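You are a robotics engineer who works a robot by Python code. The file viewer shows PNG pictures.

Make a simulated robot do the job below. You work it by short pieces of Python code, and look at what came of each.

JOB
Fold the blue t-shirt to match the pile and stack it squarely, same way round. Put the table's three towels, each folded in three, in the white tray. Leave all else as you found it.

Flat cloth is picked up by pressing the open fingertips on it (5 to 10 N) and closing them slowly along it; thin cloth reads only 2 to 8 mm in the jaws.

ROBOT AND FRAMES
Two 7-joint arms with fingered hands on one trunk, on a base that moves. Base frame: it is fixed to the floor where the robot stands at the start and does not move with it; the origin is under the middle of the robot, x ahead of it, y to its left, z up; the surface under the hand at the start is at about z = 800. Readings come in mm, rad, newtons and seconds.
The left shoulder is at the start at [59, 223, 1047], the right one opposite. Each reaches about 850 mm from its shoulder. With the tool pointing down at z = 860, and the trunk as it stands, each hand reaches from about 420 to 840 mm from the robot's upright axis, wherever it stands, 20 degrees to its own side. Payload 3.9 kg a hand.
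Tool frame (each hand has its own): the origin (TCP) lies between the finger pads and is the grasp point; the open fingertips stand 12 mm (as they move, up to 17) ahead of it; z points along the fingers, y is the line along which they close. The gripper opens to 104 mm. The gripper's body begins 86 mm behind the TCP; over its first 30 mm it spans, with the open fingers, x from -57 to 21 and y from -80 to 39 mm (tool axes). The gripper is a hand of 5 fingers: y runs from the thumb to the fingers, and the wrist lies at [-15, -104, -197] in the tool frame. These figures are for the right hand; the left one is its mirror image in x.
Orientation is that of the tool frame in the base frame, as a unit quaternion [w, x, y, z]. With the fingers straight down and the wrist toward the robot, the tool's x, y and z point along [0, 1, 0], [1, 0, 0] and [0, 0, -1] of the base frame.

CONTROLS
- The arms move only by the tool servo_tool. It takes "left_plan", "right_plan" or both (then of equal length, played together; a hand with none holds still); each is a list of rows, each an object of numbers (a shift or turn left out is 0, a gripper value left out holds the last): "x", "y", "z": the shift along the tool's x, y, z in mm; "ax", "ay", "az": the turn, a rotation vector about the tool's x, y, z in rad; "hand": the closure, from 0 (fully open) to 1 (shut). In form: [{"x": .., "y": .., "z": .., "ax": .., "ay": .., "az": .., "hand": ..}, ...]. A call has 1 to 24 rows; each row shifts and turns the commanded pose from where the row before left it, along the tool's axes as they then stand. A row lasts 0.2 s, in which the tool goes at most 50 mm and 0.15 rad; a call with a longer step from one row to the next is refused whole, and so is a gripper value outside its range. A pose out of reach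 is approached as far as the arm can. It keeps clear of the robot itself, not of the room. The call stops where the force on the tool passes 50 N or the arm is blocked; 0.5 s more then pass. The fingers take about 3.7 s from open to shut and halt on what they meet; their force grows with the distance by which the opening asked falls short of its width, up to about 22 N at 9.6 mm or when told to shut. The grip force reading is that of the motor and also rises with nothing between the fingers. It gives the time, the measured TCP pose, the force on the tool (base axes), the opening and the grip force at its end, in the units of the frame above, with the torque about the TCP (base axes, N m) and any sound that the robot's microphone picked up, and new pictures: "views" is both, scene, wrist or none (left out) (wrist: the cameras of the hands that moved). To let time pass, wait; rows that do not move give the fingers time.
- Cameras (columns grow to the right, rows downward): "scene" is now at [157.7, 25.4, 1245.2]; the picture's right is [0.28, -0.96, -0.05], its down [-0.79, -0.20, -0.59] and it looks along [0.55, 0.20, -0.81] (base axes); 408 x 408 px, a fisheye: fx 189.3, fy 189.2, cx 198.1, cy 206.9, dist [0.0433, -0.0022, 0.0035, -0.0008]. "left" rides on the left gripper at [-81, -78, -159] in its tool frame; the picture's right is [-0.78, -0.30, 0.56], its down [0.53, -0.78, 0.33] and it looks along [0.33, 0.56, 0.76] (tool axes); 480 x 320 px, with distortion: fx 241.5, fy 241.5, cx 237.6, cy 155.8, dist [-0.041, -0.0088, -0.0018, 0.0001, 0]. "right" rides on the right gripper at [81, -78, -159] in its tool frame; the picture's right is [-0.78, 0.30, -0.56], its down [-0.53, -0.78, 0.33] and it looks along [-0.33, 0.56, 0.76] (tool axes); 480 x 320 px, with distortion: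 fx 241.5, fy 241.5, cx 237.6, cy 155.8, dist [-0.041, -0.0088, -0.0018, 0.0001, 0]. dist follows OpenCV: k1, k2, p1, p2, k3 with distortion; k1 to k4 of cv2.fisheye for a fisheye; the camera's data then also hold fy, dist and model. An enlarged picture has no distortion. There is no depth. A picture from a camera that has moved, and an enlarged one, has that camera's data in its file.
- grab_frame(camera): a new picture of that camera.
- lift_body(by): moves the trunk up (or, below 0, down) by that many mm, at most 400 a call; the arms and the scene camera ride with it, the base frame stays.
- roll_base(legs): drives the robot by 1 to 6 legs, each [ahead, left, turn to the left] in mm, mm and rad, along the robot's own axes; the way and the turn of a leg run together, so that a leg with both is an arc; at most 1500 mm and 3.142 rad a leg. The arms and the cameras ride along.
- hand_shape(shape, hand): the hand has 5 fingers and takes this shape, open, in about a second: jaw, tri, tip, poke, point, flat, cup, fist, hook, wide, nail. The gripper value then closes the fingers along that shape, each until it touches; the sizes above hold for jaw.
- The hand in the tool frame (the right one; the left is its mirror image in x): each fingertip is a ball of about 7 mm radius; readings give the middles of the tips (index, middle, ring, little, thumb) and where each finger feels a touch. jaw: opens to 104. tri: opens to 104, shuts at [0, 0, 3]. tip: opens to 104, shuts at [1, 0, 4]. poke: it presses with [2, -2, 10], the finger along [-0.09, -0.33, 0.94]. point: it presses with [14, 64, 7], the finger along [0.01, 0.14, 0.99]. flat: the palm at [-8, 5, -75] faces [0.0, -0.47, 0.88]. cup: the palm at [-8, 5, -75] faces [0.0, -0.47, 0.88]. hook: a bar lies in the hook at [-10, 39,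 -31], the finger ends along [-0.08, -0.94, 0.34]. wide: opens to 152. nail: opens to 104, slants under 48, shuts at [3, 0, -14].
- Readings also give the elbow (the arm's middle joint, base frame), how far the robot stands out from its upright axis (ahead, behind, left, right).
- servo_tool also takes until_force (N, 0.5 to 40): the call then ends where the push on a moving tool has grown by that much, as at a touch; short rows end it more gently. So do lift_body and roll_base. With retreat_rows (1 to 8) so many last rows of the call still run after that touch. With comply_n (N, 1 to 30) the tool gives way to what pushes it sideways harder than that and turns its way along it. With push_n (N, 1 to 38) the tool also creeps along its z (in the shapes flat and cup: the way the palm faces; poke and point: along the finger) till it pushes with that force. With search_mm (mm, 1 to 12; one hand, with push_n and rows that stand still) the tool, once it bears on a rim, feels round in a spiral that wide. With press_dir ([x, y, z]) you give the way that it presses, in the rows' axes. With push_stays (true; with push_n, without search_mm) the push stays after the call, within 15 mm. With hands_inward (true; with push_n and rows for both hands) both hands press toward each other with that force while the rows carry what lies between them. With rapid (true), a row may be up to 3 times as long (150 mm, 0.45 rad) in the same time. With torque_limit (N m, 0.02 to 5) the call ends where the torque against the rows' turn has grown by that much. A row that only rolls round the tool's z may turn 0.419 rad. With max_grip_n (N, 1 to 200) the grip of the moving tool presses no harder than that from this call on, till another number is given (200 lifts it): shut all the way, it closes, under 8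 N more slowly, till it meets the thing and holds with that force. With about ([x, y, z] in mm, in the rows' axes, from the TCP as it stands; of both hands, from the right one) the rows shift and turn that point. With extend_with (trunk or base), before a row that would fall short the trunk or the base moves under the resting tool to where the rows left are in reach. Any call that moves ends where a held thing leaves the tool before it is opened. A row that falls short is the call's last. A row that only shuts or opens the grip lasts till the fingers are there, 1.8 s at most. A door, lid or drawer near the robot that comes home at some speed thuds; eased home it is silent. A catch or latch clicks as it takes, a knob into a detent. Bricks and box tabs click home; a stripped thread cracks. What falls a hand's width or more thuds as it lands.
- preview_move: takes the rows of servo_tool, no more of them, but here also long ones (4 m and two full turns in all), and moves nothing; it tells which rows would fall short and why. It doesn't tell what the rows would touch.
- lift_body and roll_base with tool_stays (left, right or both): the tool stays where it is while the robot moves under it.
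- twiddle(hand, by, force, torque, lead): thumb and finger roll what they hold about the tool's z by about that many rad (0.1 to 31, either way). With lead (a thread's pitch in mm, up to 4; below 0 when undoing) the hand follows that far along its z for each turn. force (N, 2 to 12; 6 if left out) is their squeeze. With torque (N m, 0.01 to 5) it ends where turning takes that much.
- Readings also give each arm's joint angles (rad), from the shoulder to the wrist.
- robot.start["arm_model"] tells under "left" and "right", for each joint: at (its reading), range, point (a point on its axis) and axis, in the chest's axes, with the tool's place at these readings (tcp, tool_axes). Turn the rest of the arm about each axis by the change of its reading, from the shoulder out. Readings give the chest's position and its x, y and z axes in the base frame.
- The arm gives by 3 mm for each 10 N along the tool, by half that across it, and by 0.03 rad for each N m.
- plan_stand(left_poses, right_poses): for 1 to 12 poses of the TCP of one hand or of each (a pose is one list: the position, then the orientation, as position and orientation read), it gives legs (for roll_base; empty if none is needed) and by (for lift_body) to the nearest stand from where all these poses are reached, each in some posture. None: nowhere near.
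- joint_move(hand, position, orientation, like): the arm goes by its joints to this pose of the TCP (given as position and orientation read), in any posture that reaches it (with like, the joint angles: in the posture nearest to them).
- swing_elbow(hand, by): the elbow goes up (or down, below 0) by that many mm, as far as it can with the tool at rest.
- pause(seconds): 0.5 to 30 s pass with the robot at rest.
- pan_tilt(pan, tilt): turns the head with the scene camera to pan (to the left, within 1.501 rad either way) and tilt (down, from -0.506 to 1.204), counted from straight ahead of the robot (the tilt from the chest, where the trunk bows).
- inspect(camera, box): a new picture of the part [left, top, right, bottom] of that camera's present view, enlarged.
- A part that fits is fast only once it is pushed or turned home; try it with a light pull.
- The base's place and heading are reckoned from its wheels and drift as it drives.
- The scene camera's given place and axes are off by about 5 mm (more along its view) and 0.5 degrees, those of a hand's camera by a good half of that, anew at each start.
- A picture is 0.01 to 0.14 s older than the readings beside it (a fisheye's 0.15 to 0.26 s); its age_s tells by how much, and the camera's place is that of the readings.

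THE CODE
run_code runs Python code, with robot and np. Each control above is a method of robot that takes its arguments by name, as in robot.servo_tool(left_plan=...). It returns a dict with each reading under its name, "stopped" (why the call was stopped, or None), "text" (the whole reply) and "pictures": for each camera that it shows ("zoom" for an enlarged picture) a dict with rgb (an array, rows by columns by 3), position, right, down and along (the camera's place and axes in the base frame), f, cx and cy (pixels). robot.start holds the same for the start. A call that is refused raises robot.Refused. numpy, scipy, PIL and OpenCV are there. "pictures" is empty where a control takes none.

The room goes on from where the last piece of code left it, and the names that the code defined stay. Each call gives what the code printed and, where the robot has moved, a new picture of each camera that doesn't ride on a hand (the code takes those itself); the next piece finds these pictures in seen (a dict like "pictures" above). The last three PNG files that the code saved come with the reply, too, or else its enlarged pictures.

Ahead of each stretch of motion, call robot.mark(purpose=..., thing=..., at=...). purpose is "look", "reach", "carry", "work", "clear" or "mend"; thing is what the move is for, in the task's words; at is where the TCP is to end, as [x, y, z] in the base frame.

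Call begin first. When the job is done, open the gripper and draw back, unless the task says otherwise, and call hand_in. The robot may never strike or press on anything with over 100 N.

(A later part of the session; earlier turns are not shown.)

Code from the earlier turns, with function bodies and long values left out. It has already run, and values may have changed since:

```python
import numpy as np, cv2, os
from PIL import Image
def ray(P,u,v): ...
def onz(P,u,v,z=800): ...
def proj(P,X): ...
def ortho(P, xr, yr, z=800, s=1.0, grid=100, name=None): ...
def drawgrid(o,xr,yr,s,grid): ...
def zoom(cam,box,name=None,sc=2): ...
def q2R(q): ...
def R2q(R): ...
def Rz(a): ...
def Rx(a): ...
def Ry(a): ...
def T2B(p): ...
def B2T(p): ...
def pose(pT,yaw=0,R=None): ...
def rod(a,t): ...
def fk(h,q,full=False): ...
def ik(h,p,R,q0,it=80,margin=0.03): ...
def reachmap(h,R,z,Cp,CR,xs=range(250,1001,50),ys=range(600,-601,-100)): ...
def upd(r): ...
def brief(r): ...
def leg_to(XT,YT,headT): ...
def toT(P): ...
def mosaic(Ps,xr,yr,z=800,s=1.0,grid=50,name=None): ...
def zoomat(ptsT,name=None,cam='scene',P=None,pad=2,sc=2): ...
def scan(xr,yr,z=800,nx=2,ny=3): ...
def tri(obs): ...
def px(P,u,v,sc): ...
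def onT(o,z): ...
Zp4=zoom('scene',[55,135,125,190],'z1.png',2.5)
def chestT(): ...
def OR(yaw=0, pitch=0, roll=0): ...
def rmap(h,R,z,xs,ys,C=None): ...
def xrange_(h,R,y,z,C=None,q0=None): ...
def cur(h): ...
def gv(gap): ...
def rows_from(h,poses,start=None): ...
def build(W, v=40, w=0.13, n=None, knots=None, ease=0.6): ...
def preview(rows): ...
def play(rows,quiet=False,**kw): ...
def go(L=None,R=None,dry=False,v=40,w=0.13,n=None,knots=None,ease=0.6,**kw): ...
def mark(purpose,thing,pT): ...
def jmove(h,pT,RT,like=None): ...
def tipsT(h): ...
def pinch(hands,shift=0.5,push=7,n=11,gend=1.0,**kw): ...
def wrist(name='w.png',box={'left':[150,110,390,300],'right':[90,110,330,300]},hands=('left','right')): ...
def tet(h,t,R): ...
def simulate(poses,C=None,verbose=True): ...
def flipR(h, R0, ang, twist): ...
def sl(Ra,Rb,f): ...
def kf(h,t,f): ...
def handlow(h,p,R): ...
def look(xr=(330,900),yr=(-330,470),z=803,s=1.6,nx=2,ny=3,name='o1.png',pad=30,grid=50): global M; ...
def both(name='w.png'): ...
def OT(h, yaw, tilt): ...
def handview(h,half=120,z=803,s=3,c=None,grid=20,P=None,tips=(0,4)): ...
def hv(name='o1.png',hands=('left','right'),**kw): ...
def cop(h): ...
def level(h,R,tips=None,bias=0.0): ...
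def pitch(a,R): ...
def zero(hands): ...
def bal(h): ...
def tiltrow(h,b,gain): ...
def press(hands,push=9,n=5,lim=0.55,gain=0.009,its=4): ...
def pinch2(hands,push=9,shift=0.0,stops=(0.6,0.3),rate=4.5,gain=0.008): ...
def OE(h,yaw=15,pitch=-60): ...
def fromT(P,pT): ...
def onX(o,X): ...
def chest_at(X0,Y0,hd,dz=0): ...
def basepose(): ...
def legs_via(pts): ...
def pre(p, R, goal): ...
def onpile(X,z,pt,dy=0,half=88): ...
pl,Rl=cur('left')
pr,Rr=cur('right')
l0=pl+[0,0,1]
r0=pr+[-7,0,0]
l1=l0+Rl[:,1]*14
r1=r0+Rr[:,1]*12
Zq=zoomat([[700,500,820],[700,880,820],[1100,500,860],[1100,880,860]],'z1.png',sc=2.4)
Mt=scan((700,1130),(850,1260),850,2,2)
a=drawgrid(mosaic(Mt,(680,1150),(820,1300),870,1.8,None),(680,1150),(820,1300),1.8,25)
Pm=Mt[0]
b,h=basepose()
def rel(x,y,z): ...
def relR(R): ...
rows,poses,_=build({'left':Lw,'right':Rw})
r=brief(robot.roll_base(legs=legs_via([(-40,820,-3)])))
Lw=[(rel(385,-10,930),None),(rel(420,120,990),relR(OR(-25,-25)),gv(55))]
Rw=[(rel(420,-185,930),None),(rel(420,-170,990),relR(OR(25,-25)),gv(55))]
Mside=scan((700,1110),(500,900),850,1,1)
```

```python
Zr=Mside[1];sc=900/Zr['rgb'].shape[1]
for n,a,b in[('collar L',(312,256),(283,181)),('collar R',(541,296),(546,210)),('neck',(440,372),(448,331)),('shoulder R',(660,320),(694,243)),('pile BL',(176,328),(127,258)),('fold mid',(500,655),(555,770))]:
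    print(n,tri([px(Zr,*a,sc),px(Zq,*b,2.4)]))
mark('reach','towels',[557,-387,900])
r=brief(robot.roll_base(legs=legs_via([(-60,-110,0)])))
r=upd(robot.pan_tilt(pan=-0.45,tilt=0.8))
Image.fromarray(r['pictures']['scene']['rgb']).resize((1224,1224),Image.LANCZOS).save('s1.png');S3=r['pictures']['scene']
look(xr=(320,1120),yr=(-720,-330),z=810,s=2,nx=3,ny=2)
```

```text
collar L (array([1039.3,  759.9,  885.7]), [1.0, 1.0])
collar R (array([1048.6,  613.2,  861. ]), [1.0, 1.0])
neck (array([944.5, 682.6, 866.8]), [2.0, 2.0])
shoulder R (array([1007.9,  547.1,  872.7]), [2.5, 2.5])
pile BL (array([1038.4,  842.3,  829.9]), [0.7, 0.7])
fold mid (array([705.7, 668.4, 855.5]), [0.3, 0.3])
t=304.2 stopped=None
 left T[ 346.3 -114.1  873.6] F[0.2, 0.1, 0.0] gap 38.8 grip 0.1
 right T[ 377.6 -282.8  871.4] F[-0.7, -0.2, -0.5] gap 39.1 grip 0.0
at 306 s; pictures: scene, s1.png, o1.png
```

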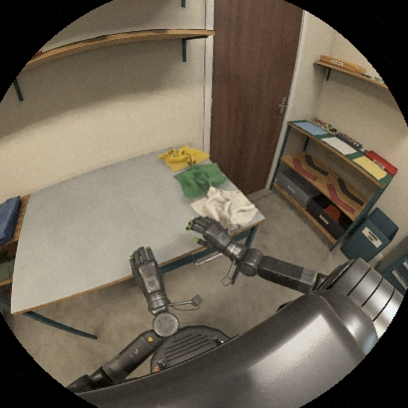

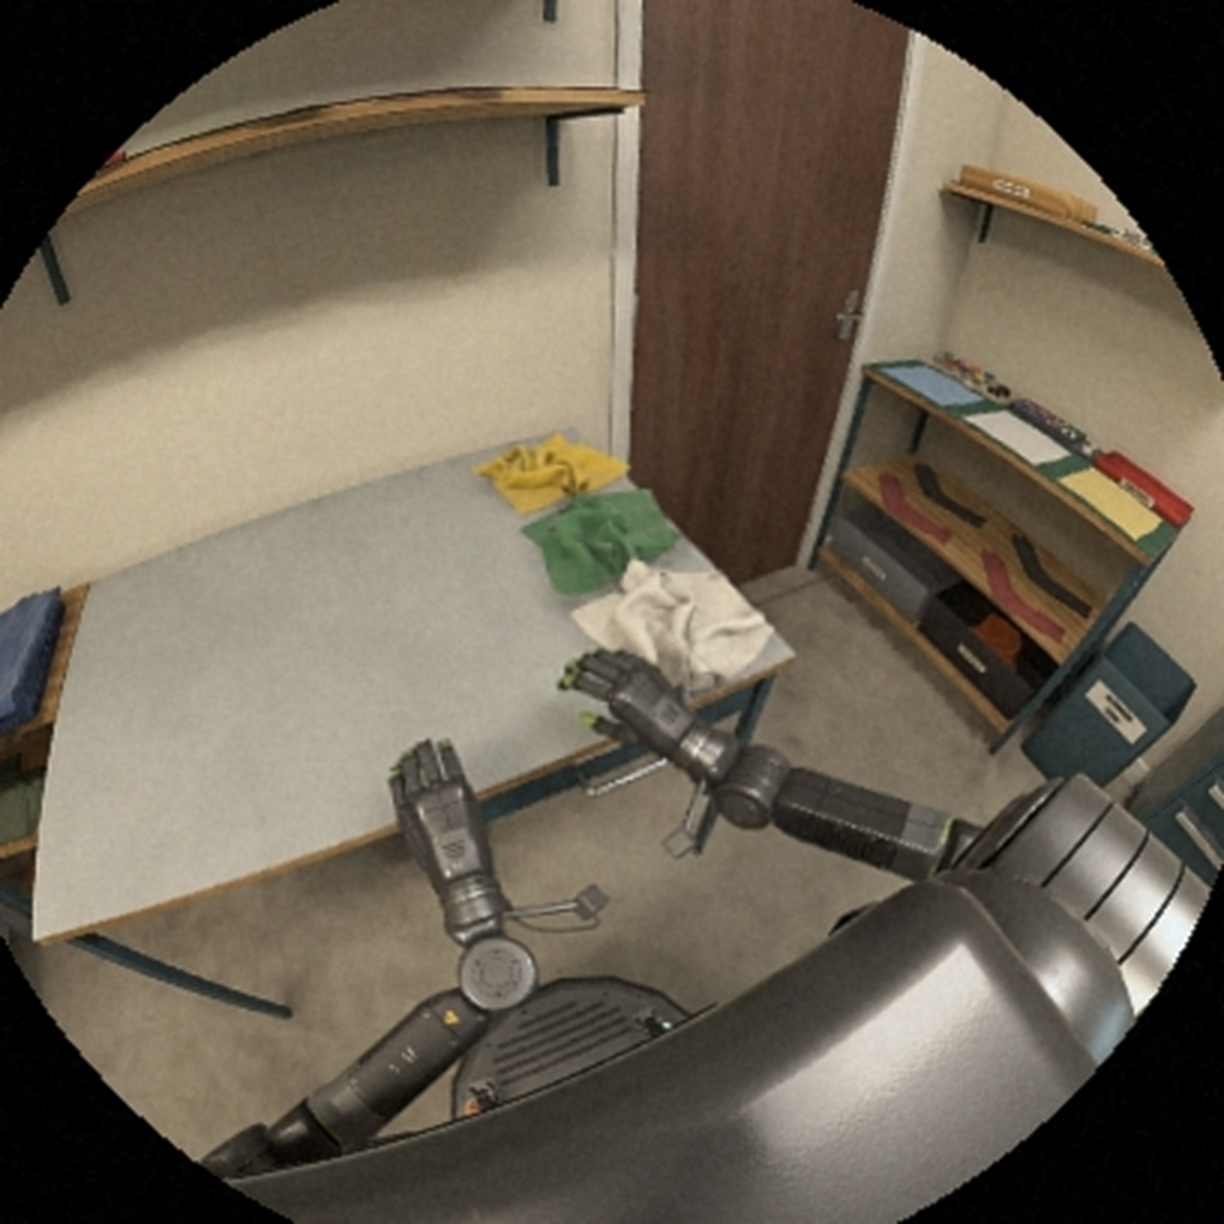

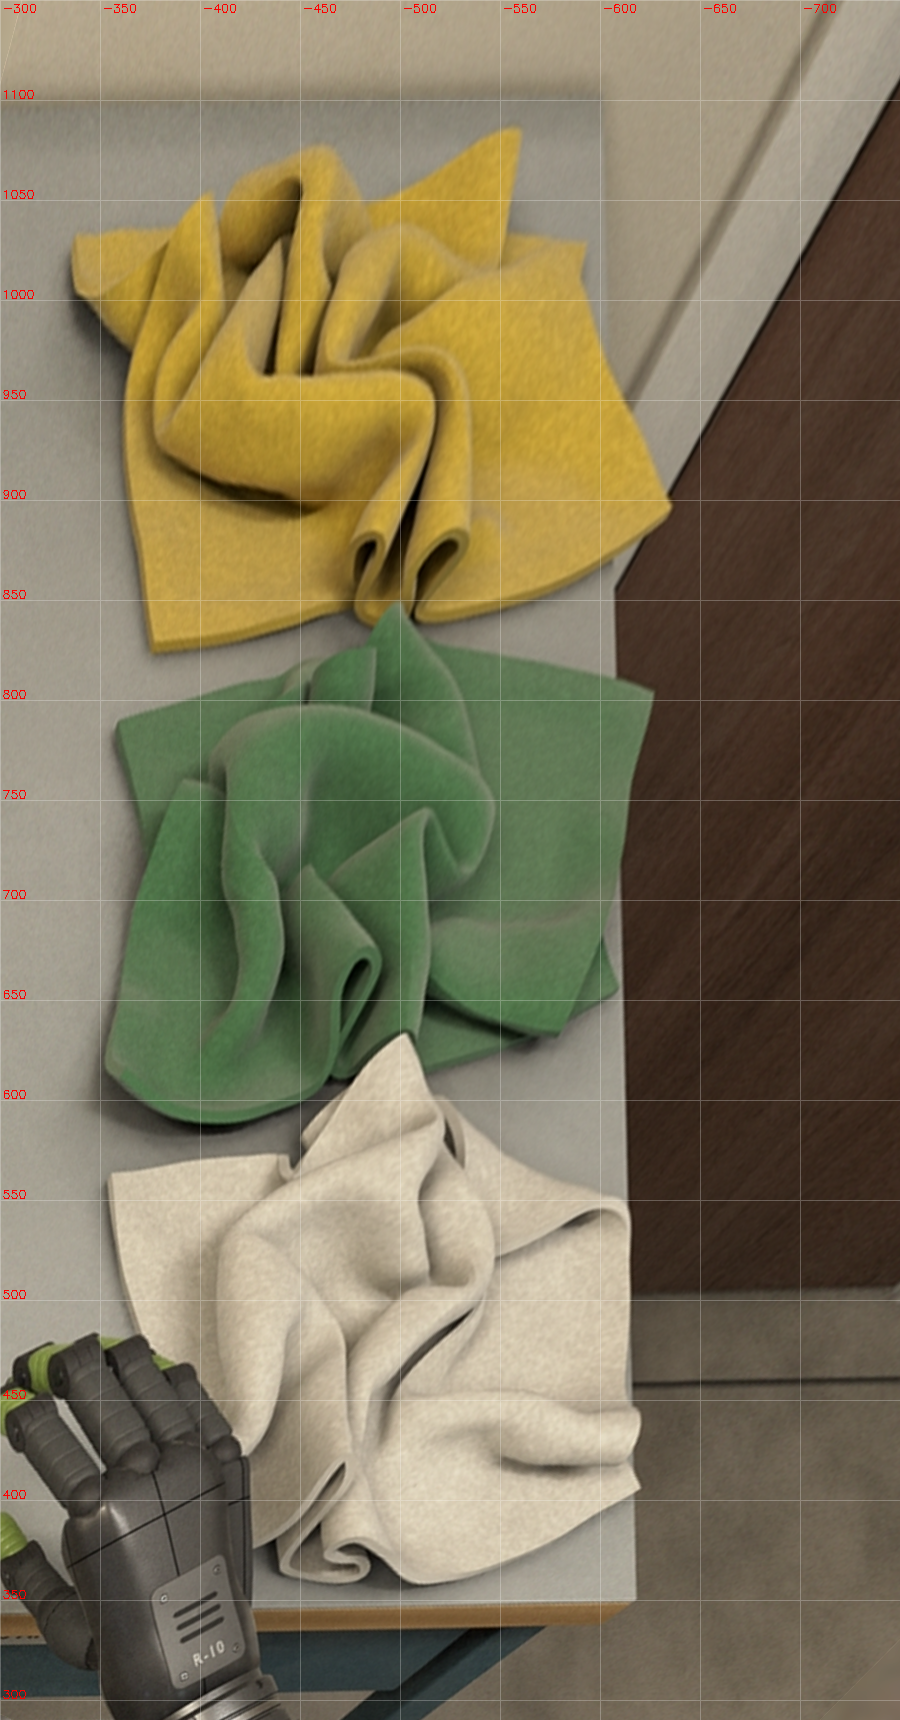

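```python
mark('reach','white towel',[535,-375,812])
Lw=[(rel(430,200,930),relR(OR(-70,-10)),gv(45))];Rw=[(rel(390,-170,930),relR(OR(10,-10)),gv(45))]
go(L=Lw,R=Rw,dry=True)
r=go(L=Lw,R=Rw,quiet=True)
r=brief(robot.roll_base(legs=legs_via([(60,-110,-38)])))
r=upd(robot.pan_tilt(pan=0.0,tilt=0.9))
look(xr=(330,660),yr=(-660,-320),z=806,s=3,nx=2,ny=2,grid=25)
Zw=zoomat([[330,-660,800],[330,-320,800],[660,-660,850],[660,-320,850]],'z1.png',sc=2.4)
```

```text
13 rows: every row is in reach
left fingertips at the last pose, as now bent (base frame): [[353.0, 157.0, 926.0], [367.0, 166.0, 929.0], [381.0, 175.0, 936.0], [392.0, 181.0, 950.0], [329.0, 207.0, 925.0]]
right fingertips at the last pose, as now bent (base frame): [[406.0, -172.0, 931.0], [413.0, -187.0, 931.0], [419.0, -203.0, 935.0], [423.0, -216.0, 948.0], [358.0, -198.0, 922.0]]
t=311.7 stopped=None
 left T[ 520.7 -215.9  929.7] F[-0.5, 0.4, -0.1] gap 42.9 grip 0.1
 right T[ 263.3 -484.5  930.1] F[0.0, 0.1, -0.3] gap 43.3 grip 0.1
at 313 s; pictures: scene, o1.png, z1.png
```

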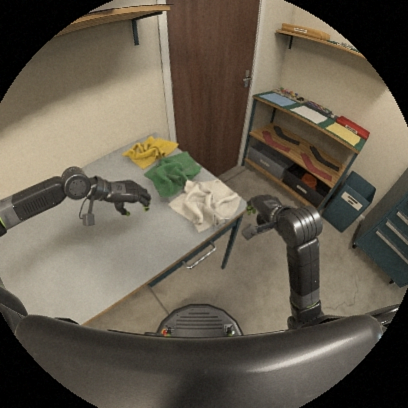

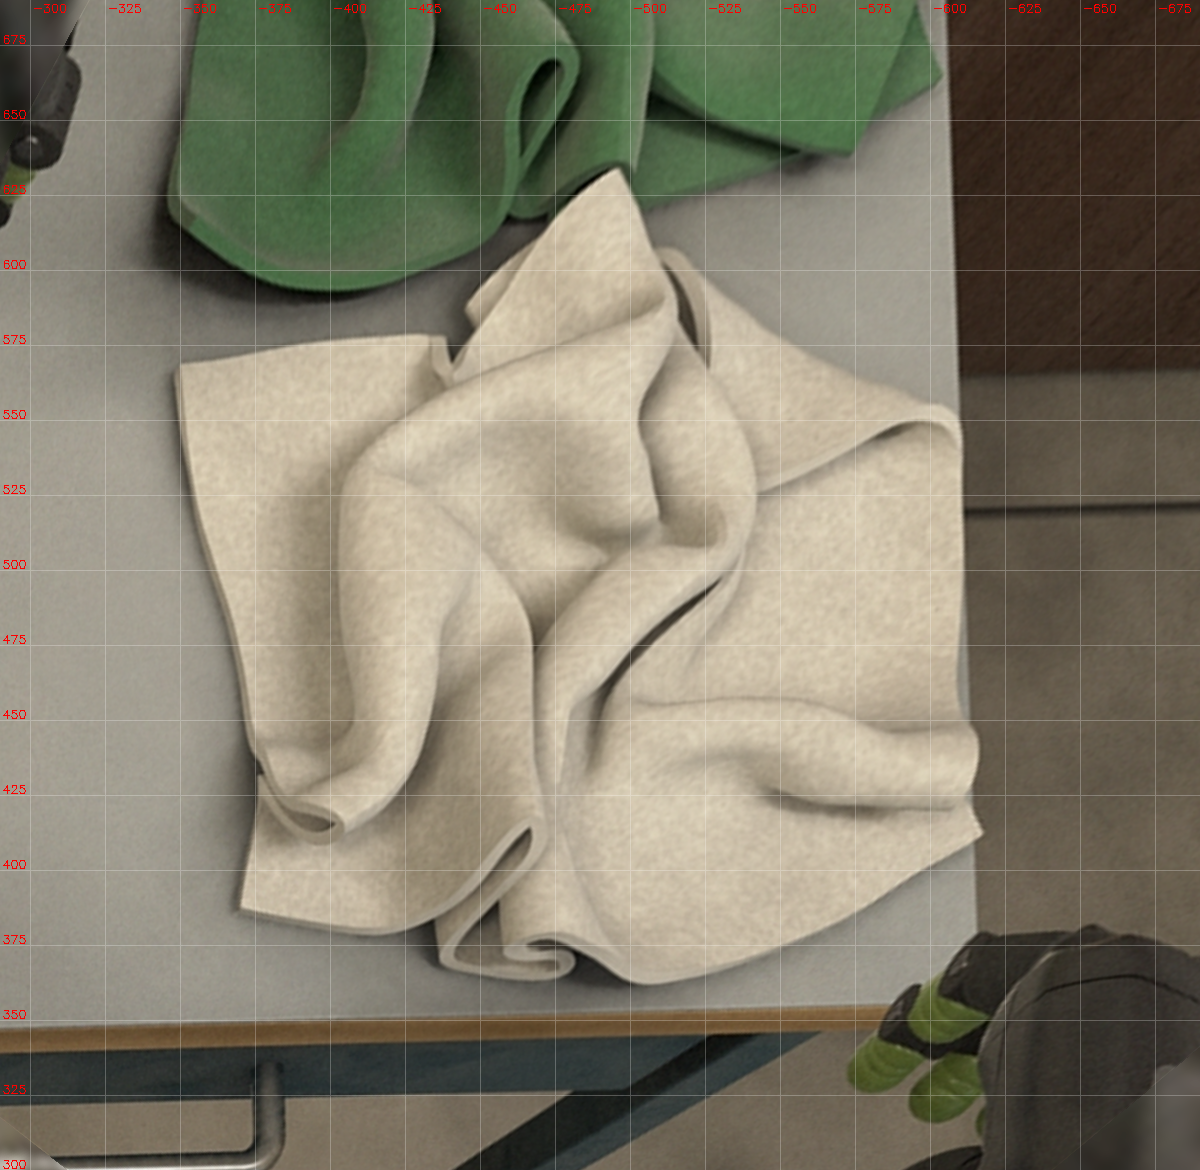

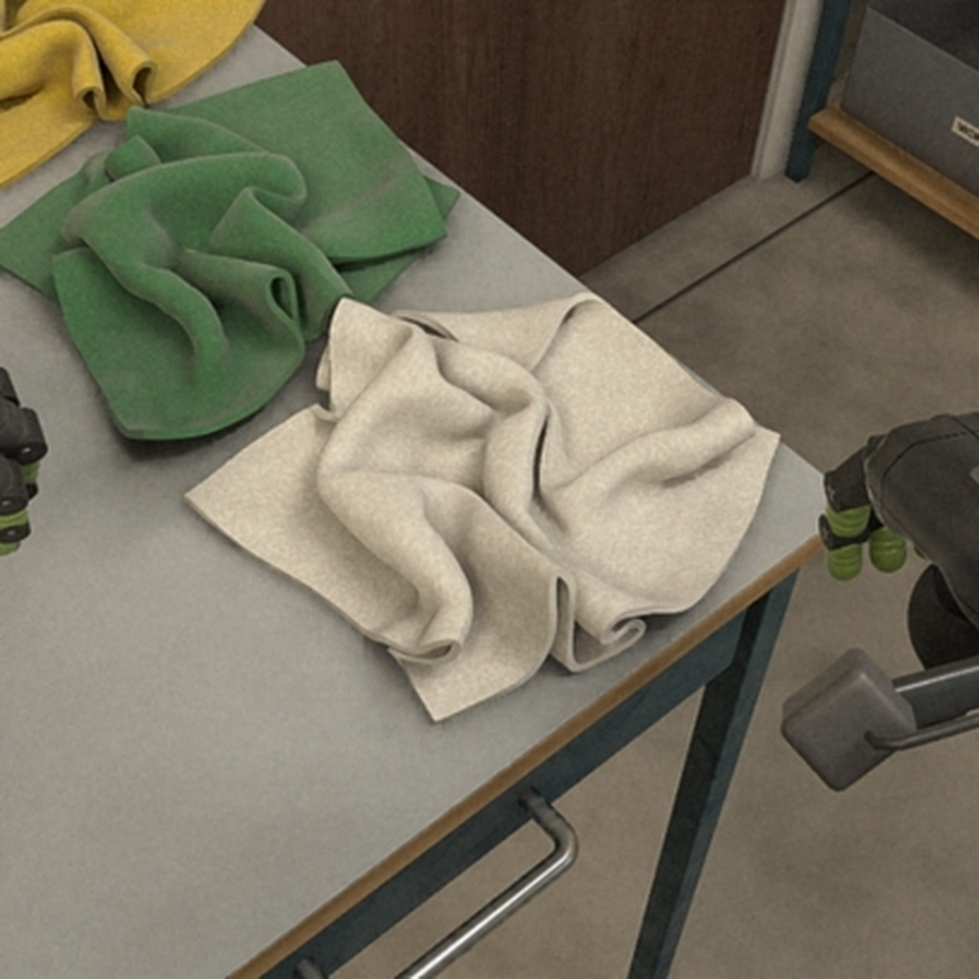

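```python
RLa=OT('left',-98,-6);RRa=OT('right',-80,-6)
Lw=[([562,-340,900],RLa,gv(42)),([558,-386,865],RLa,gv(42))];Rw=[([370,-420,905],RRa,gv(42)),([396,-405,865],RRa,gv(42))]
go(L=Lw,R=Rw,dry=True)
r=go(L=Lw,R=Rw);zero(['left','right'])
hv(half=90,s=4,tips=(0,1,2,4),z=804)
_=both()
```

```text
10 rows: every row is in reach
left fingertips at the last pose, as now bent (base frame): [[621.0, -293.0, 862.0], [638.0, -292.0, 860.0], [656.0, -290.0, 863.0], [672.0, -291.0, 873.0], [623.0, -232.0, 862.0]]
right fingertips at the last pose, as now bent (base frame): [[487.0, -339.0, 862.0], [472.0, -346.0, 860.0], [456.0, -353.0, 861.0], [442.0, -360.0, 873.0], [460.0, -287.0, 862.0]]
t=315.9 stopped=None
 left T[ 558.8 -386.3  865.1] F[-0.2, 0.1, -0.2] gap 41.4 grip 0.0
 right T[ 396.3 -405.3  864.9] F[-0.3, 0.3, -0.4] gap 42.2 grip 0.0
   left joints allow a turn about the tool's z of: [0.698, -0.349]
   right joints allow a turn about the tool's z of: [0.175, -4.887]
at 316 s; pictures: scene, o1.png, w.png
```

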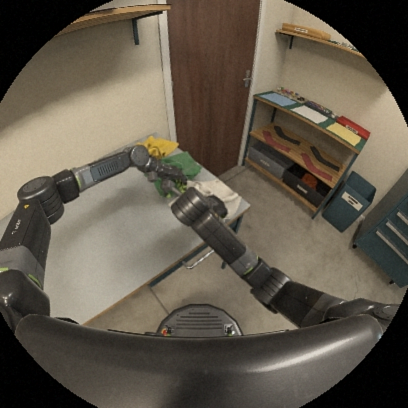

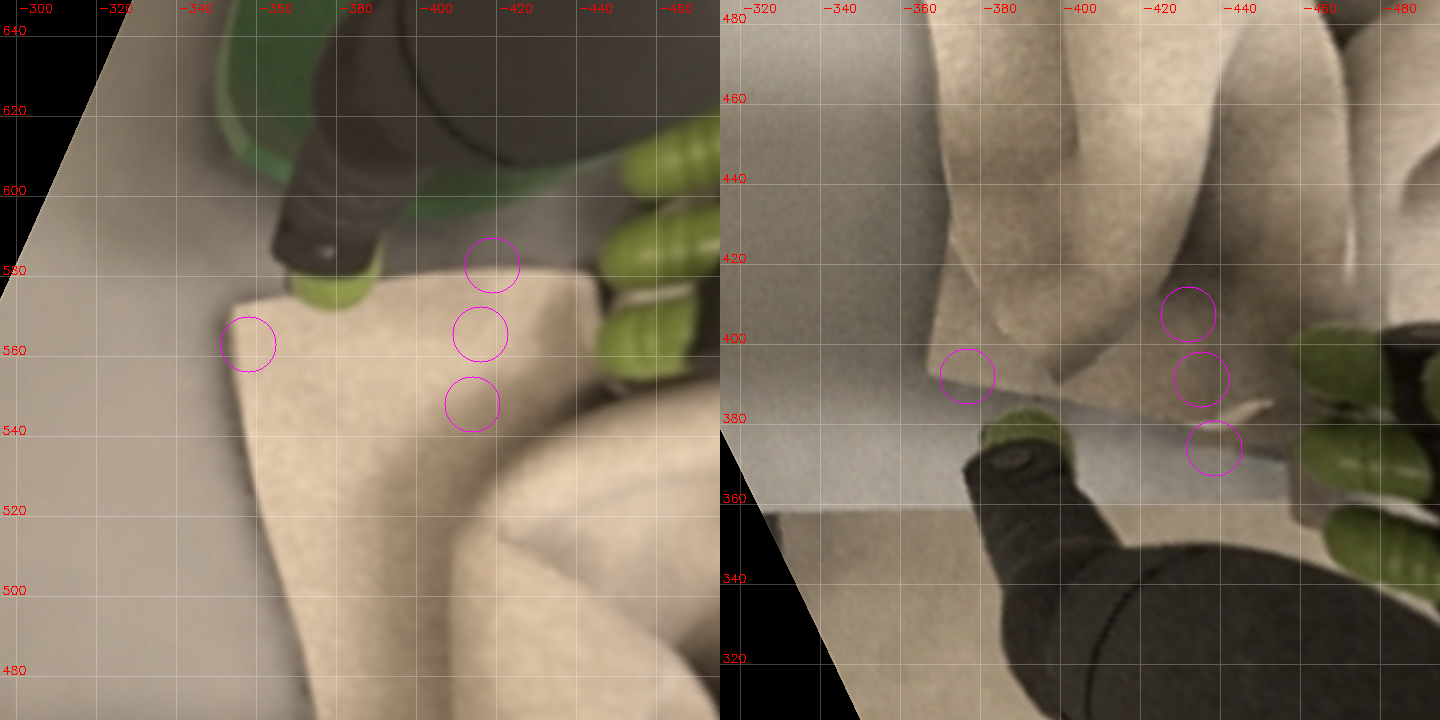

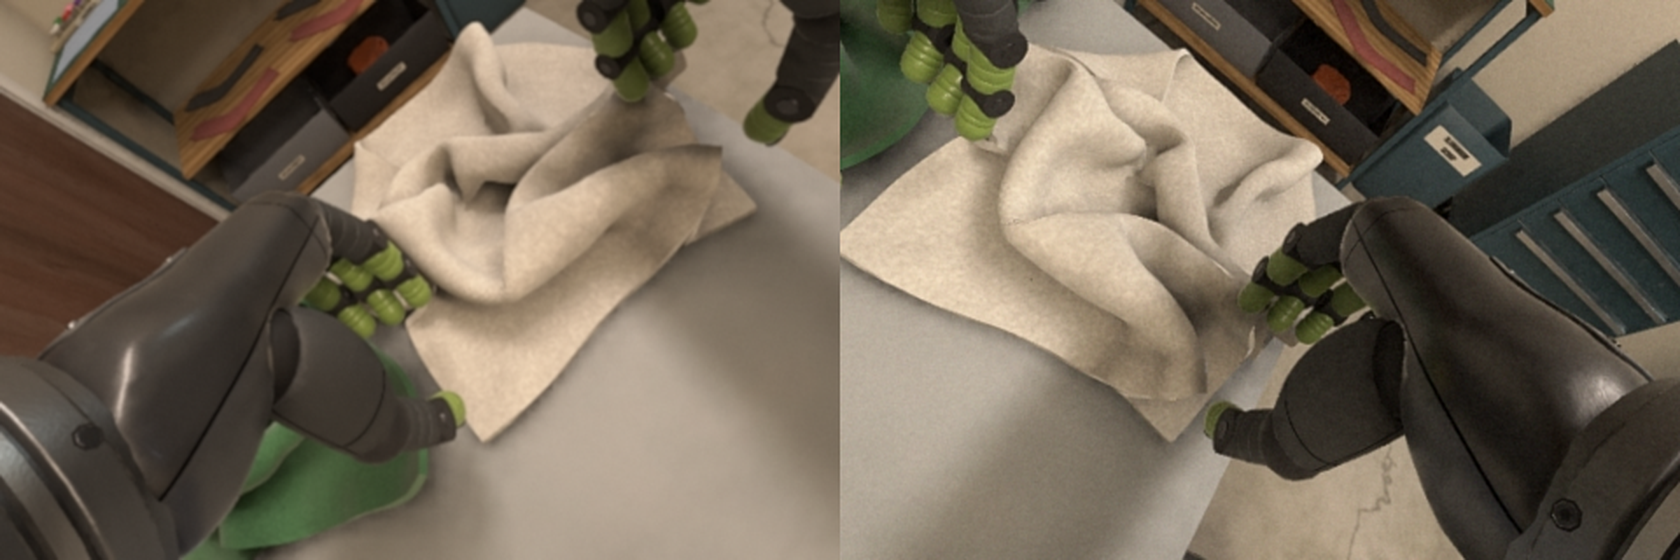

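```python
r=go(L=[([558,-392,820],level('left',RLa))],R=[([404,-405,820],level('right',RRa))],v=15,quiet=True)
press(['left','right'],push=8)
r=pinch2(['left'],push=8,stops=(0.5,),shift=0.3)
wrist()
```

```text
balance {'left': [-0.4, 6.7], 'right': [0.96, 7.1]} {'left': 814.7, 'right': 819.8}
balance {'left': [-0.84, 8.6], 'right': [0.73, 7.3]} {'left': 815.1, 'right': 819.4}
balance {'left': [0.24, 7.2], 'right': [0.78, 8.4]} {'left': 814.7, 'right': 818.7}
balance {'left': [-0.34, 9.1], 'right': [1.04, 7.8]} {'left': 814.8, 'right': 818.2}
balance {'left': [-0.27, 8.1], 'right': [0.33, 9.1]} {'left': 814.8, 'right': 818.0}
  {'left': (17.5, 2.5, [0.92, 7.8])} None
  {'left': (7.6, 21.9, [0.15, 8.2])} None
at 327 s; pictures: scene, w.png
```

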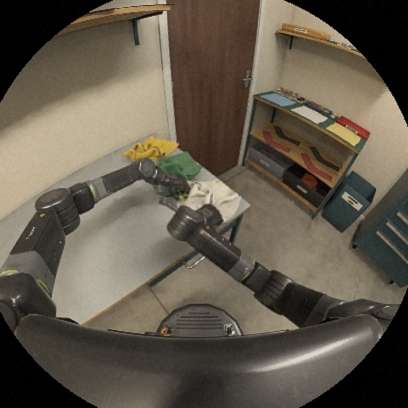

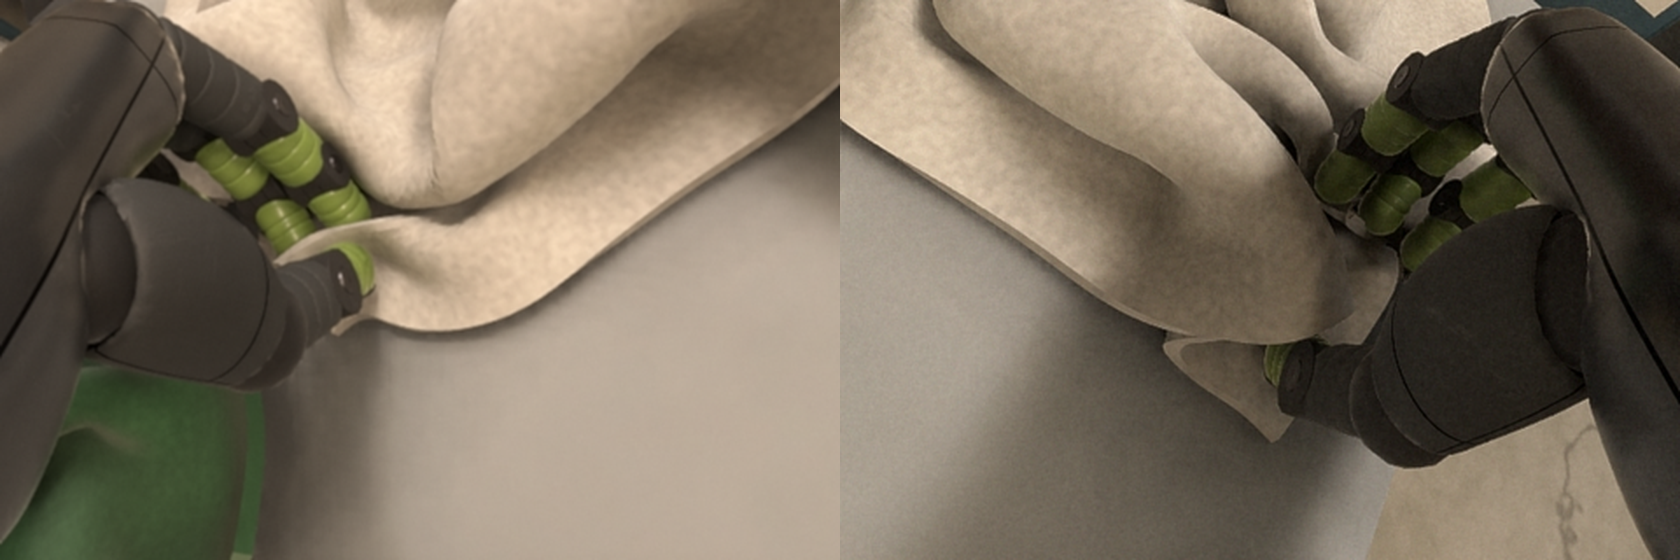

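```python
pl,Rl=cur('left')
mark('work','white towel',[585,-245,865])
r=go(L=[(pl+[0,15,30],None),([585,-255,865],Rz(np.radians(15))@Rl)],v=18)
_=both()
look(xr=(330,700),yr=(-660,-180),z=806,s=2.2,nx=2,ny=2,grid=25)
```

```text
t=329.5 stopped=None
 left T[ 583.8 -253.2  861.1] F[-0.2, -0.5, -0.5] gap 5.3 grip 22.1
 right T[ 404.7 -405.7  817.5] F[-0.9, -0.9, 8.0] gap 37.2 grip 0.0
   left joints allow a turn about the tool's z of: [2.443, 0.0]
at 329 s; pictures: scene, w.png, o1.png
```

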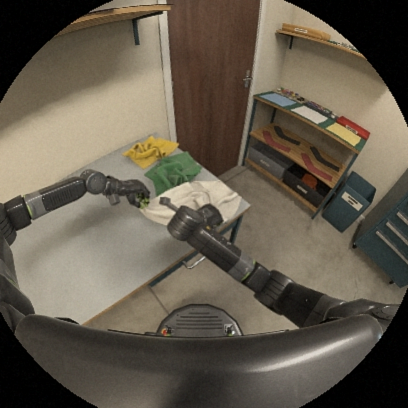

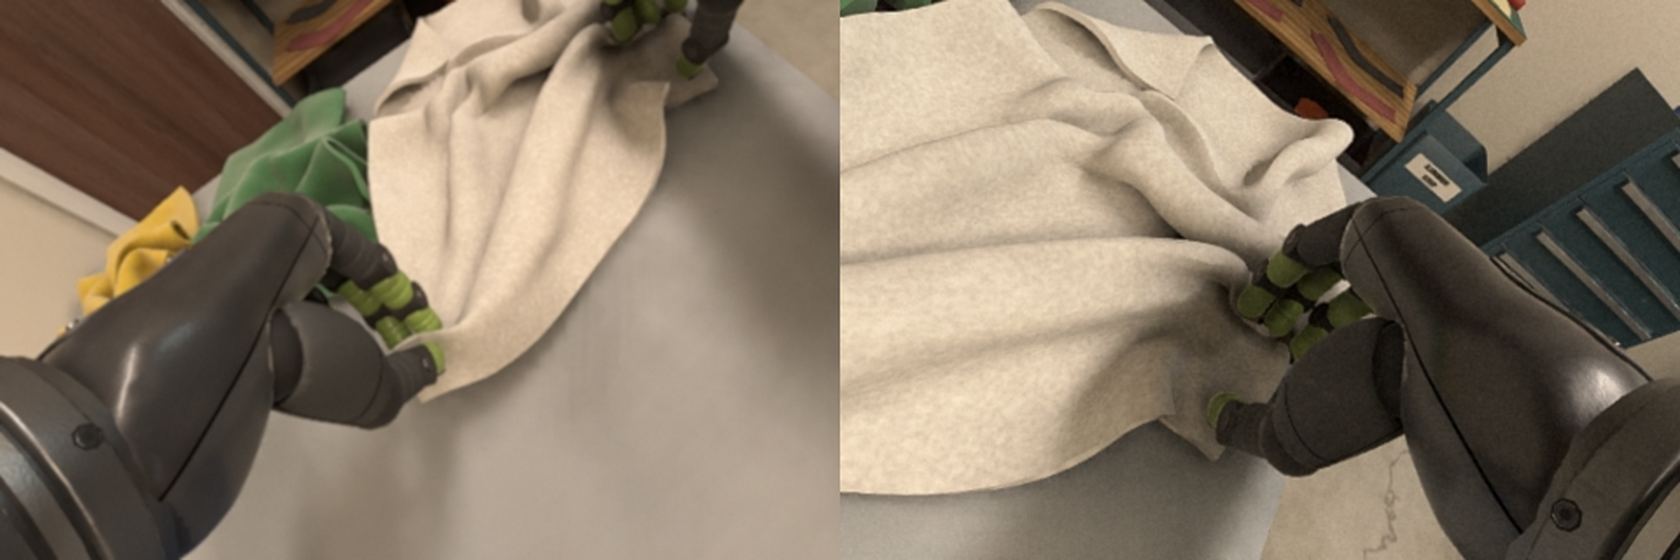

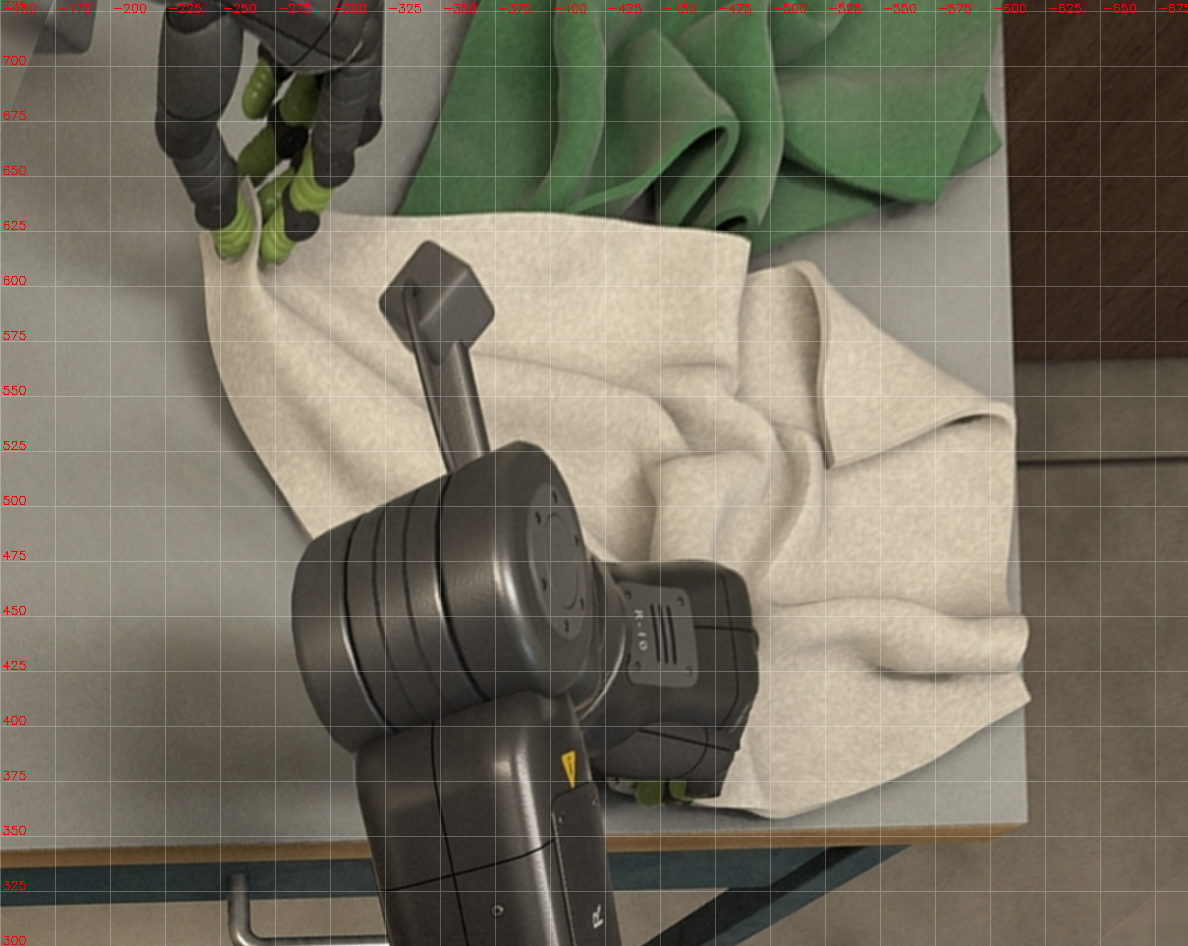

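```python
print(bal('right'))
r=pinch2(['right'],push=8,stops=(0.5,),shift=0.5)
pl,Rl=cur('left');pr,Rr=cur('right')
wrist()
```

```text
(0.36006238693481113, 8.4)
  {'right': (18.6, 0.0, [0.95, 4.7])} stopped in row 5 (right hand): the held thing left the tool; the commanded pose is now the measured one
at 331 s; pictures: scene, w.png
```

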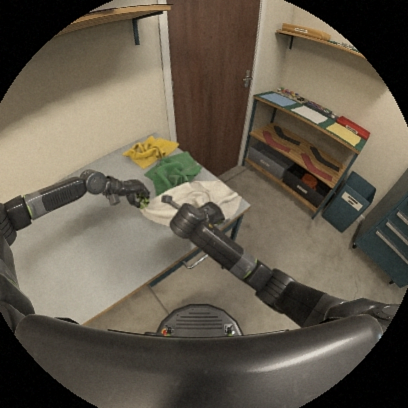

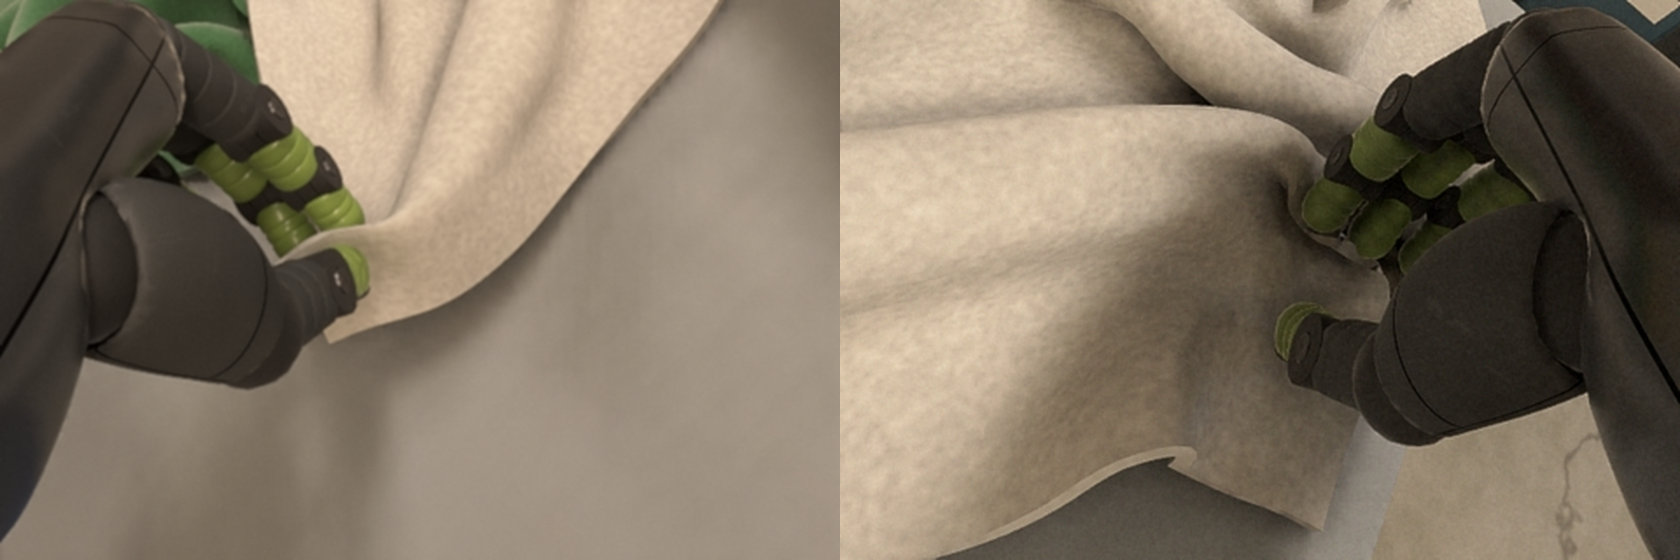

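```python
mark('mend','white towel',[420,-385,815])
RRb=OT('right',-15,6)
Rw=[(pr+[0,5,30],None,gv(30)),([420,-385,860],RRb,gv(42))]
Lw=[([584,-235,863],None),([585,-215,865],None)]
go(L=Lw,R=Rw,dry=True)
r=go(L=Lw,R=Rw,v=20);zero(['right'])
hv(half=90,s=4,tips=(0,1,2,4),z=804,hands=('right',))
_=both()
```

```text
12 rows: every row is in reach
left fingertips at the last pose, as now bent (base frame): [[615.0, -101.0, 862.0], [630.0, -97.0, 862.0], [645.0, -86.0, 863.0], [661.0, -82.0, 873.0], [614.0, -85.0, 863.0]]
right fingertips at the last pose, as now bent (base frame): [[507.0, -285.0, 853.0], [508.0, -302.0, 854.0], [507.0, -319.0, 861.0], [508.0, -331.0, 874.0], [472.0, -289.0, 855.0]]
t=335.0 stopped=None
 left T[ 585.2 -214.2  864.8] F[-0.6, -0.5, -0.4] gap 5.3 grip 21.9
 right T[ 420.1 -385.9  857.8] F[-0.3, 0.2, -0.1] gap 41.4 grip 0.0
   left joints allow a turn about the tool's z of: [2.618, 0.0]
   right joints allow a turn about the tool's z of: [1.047, -3.491]
at 335 s; pictures: scene, o1.png, w.png
```

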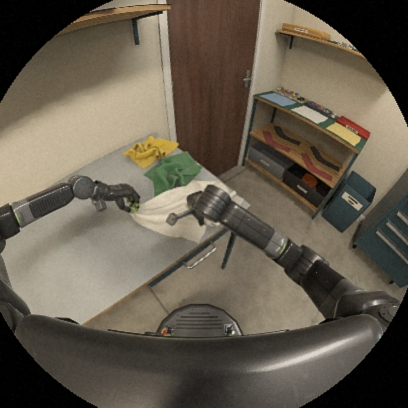

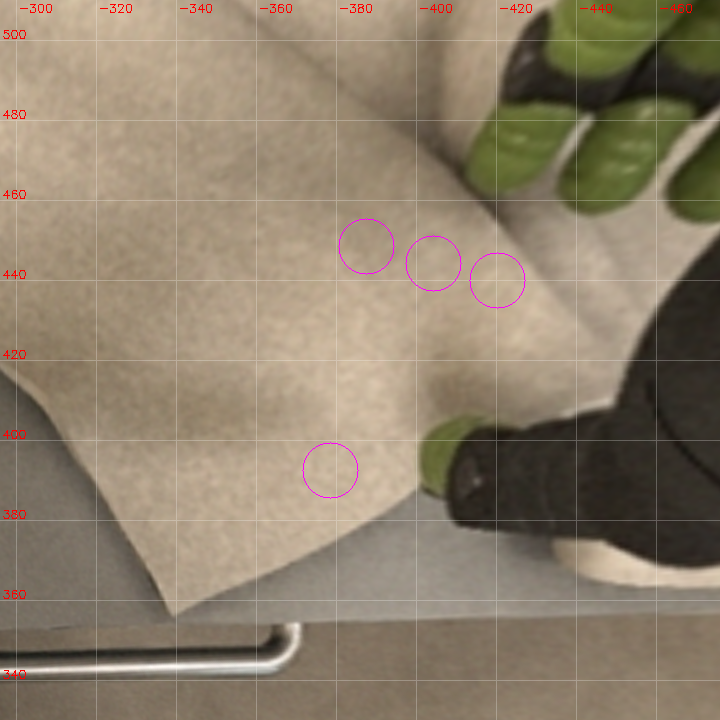

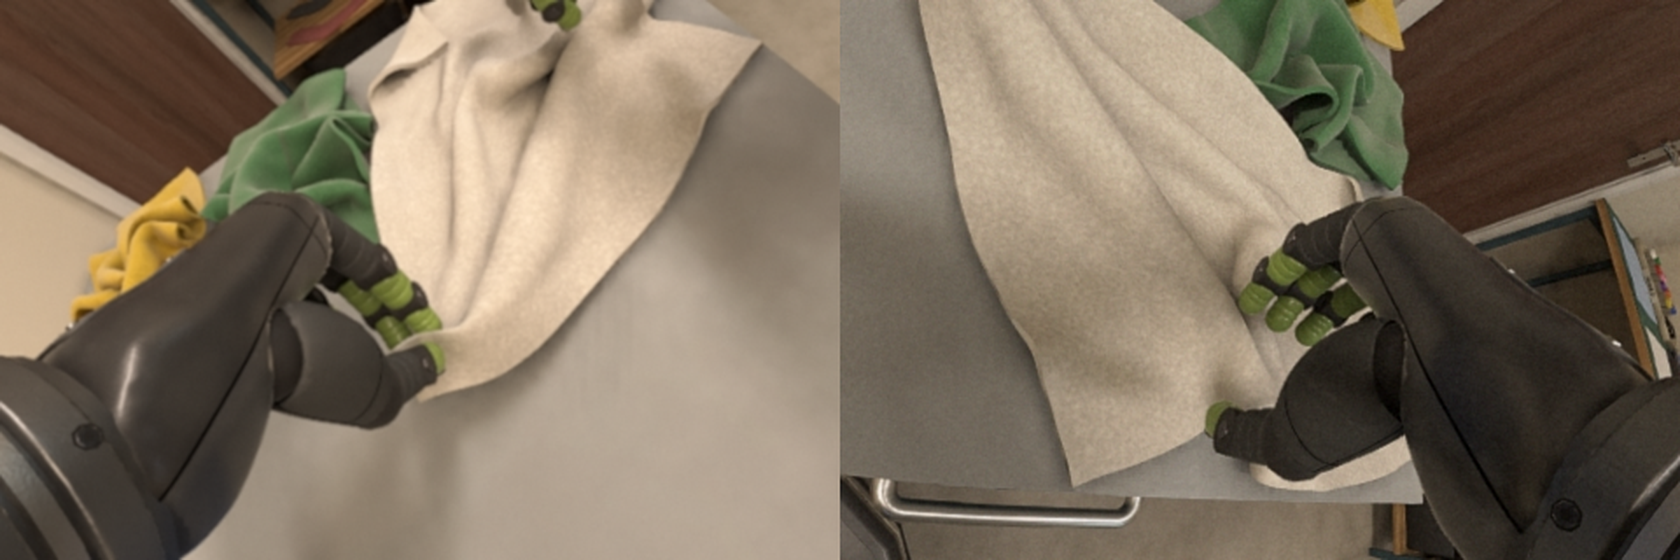

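```python
RRb=level('right',OT('right',-38,3))
mark('reach','white towel',[396,-362,815])
r=go(R=[([398,-364,840],RRb),([396,-362,820],RRb)],v=18,quiet=True)
press(['right'],push=8)
r=pinch2(['right'],push=8,stops=(0.5,),shift=0.3)
wrist()
```

```text
balance {'right': [0.19, 7.5]} {'right': 814.5}
  {'right': (16.7, 2.4, [0.29, 9.4])} None
  {'right': (4.9, 21.6, [1.17, 8.2])} None
at 343 s; pictures: scene, w.png
```

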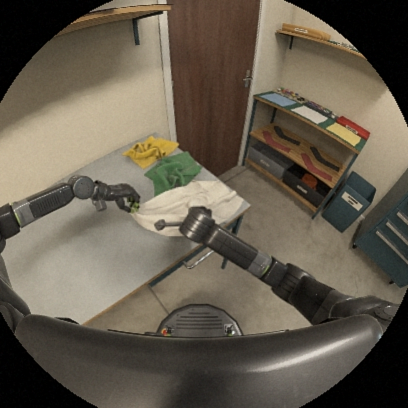

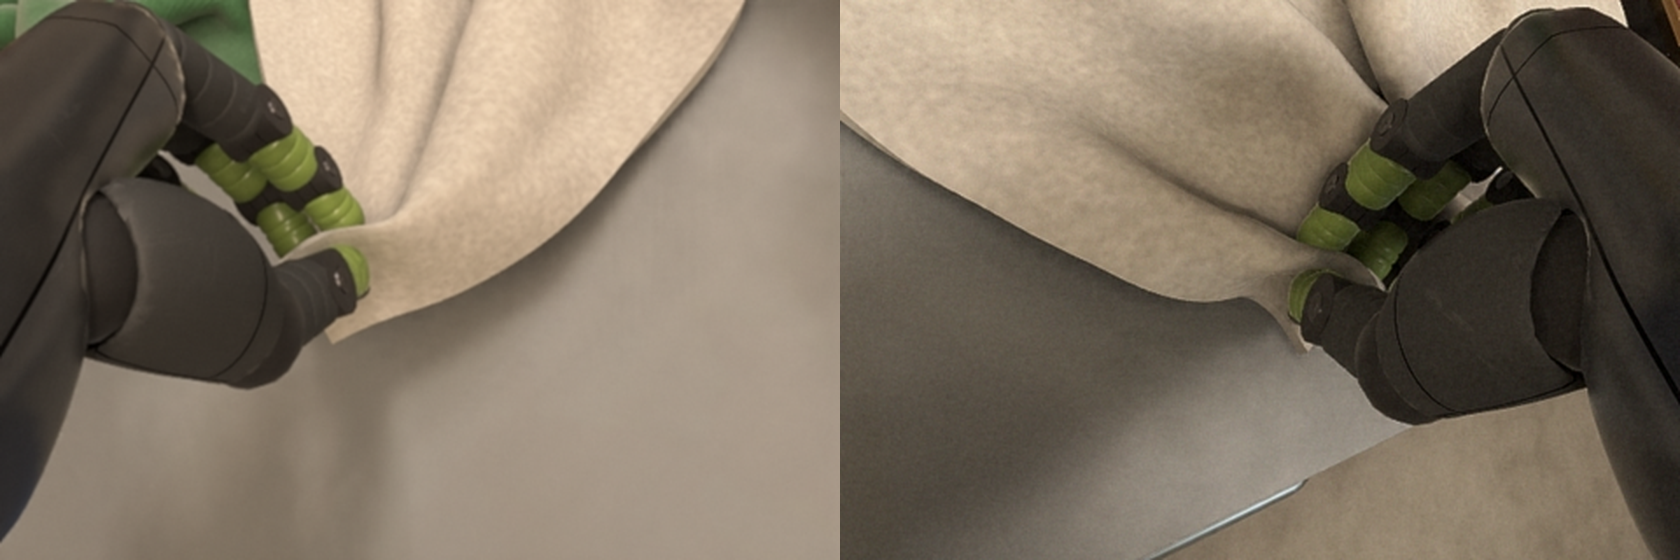

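```python
pl,Rl=cur('left');pr,Rr=cur('right');print(np.linalg.norm(pl-pr))
def pairpose(cx,cy,z,sep,pitch,yl=-13,yr=25,face=0):
    Q=Rz(np.radians(face));c=np.array([cx,cy,z],float)
    return (c+Q@[0,sep/2,0],Q@OR(yl,pitch)),(c+Q@[0,-sep/2,0],Q@OR(yr,pitch))
c=rel(480,0,0)
a=pairpose(485,-300,930,238,0,face=-47);b_=pairpose(c[0],c[1],1100,238,-15,face=-42);d=pairpose(c[0],c[1],1275,238,-30,face=-38)
print(c)
go(L=[a[0],b_[0],d[0]],R=[a[1],b_[1],d[1]],dry=True,v=28)
mark('work','white towel',d[0][0])
r=go(L=[a[0],b_[0],d[0]],R=[a[1],b_[1],d[1]],v=28)
Zh=zoomat([list(rel(480,y,z)) for y in(-200,200) for z in(800,1300)],'z1.png',sc=2.4)
```

```text
241.22746526877899
[ 438.64721635 -404.8674713     0.        ]
22 rows: every row is in reach
left fingertips at the last pose, as now bent (base frame): [[571.0, -210.0, 1275.0], [581.0, -198.0, 1279.0], [587.0, -181.0, 1281.0], [591.0, -168.0, 1294.0], [563.0, -198.0, 1270.0]]
right fingertips at the last pose, as now bent (base frame): [[471.0, -409.0, 1271.0], [471.0, -424.0, 1274.0], [465.0, -440.0, 1279.0], [460.0, -451.0, 1293.0], [455.0, -413.0, 1265.0]]
t=348.2 stopped=None
 left T[ 512.  -313.  1274.6] F[0.0, 0.0, -0.5] gap 4.9 grip 22.3
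 right T[ 367.6 -500.1 1270.7] F[-0.3, 0.3, -0.6] gap 2.3 grip 22.0
   left joints allow a turn about the tool's z of: [3.665, -2.094]
   right joints allow a turn about the tool's z of: [2.269, -3.491]
at 350 s; pictures: scene, z1.png
```

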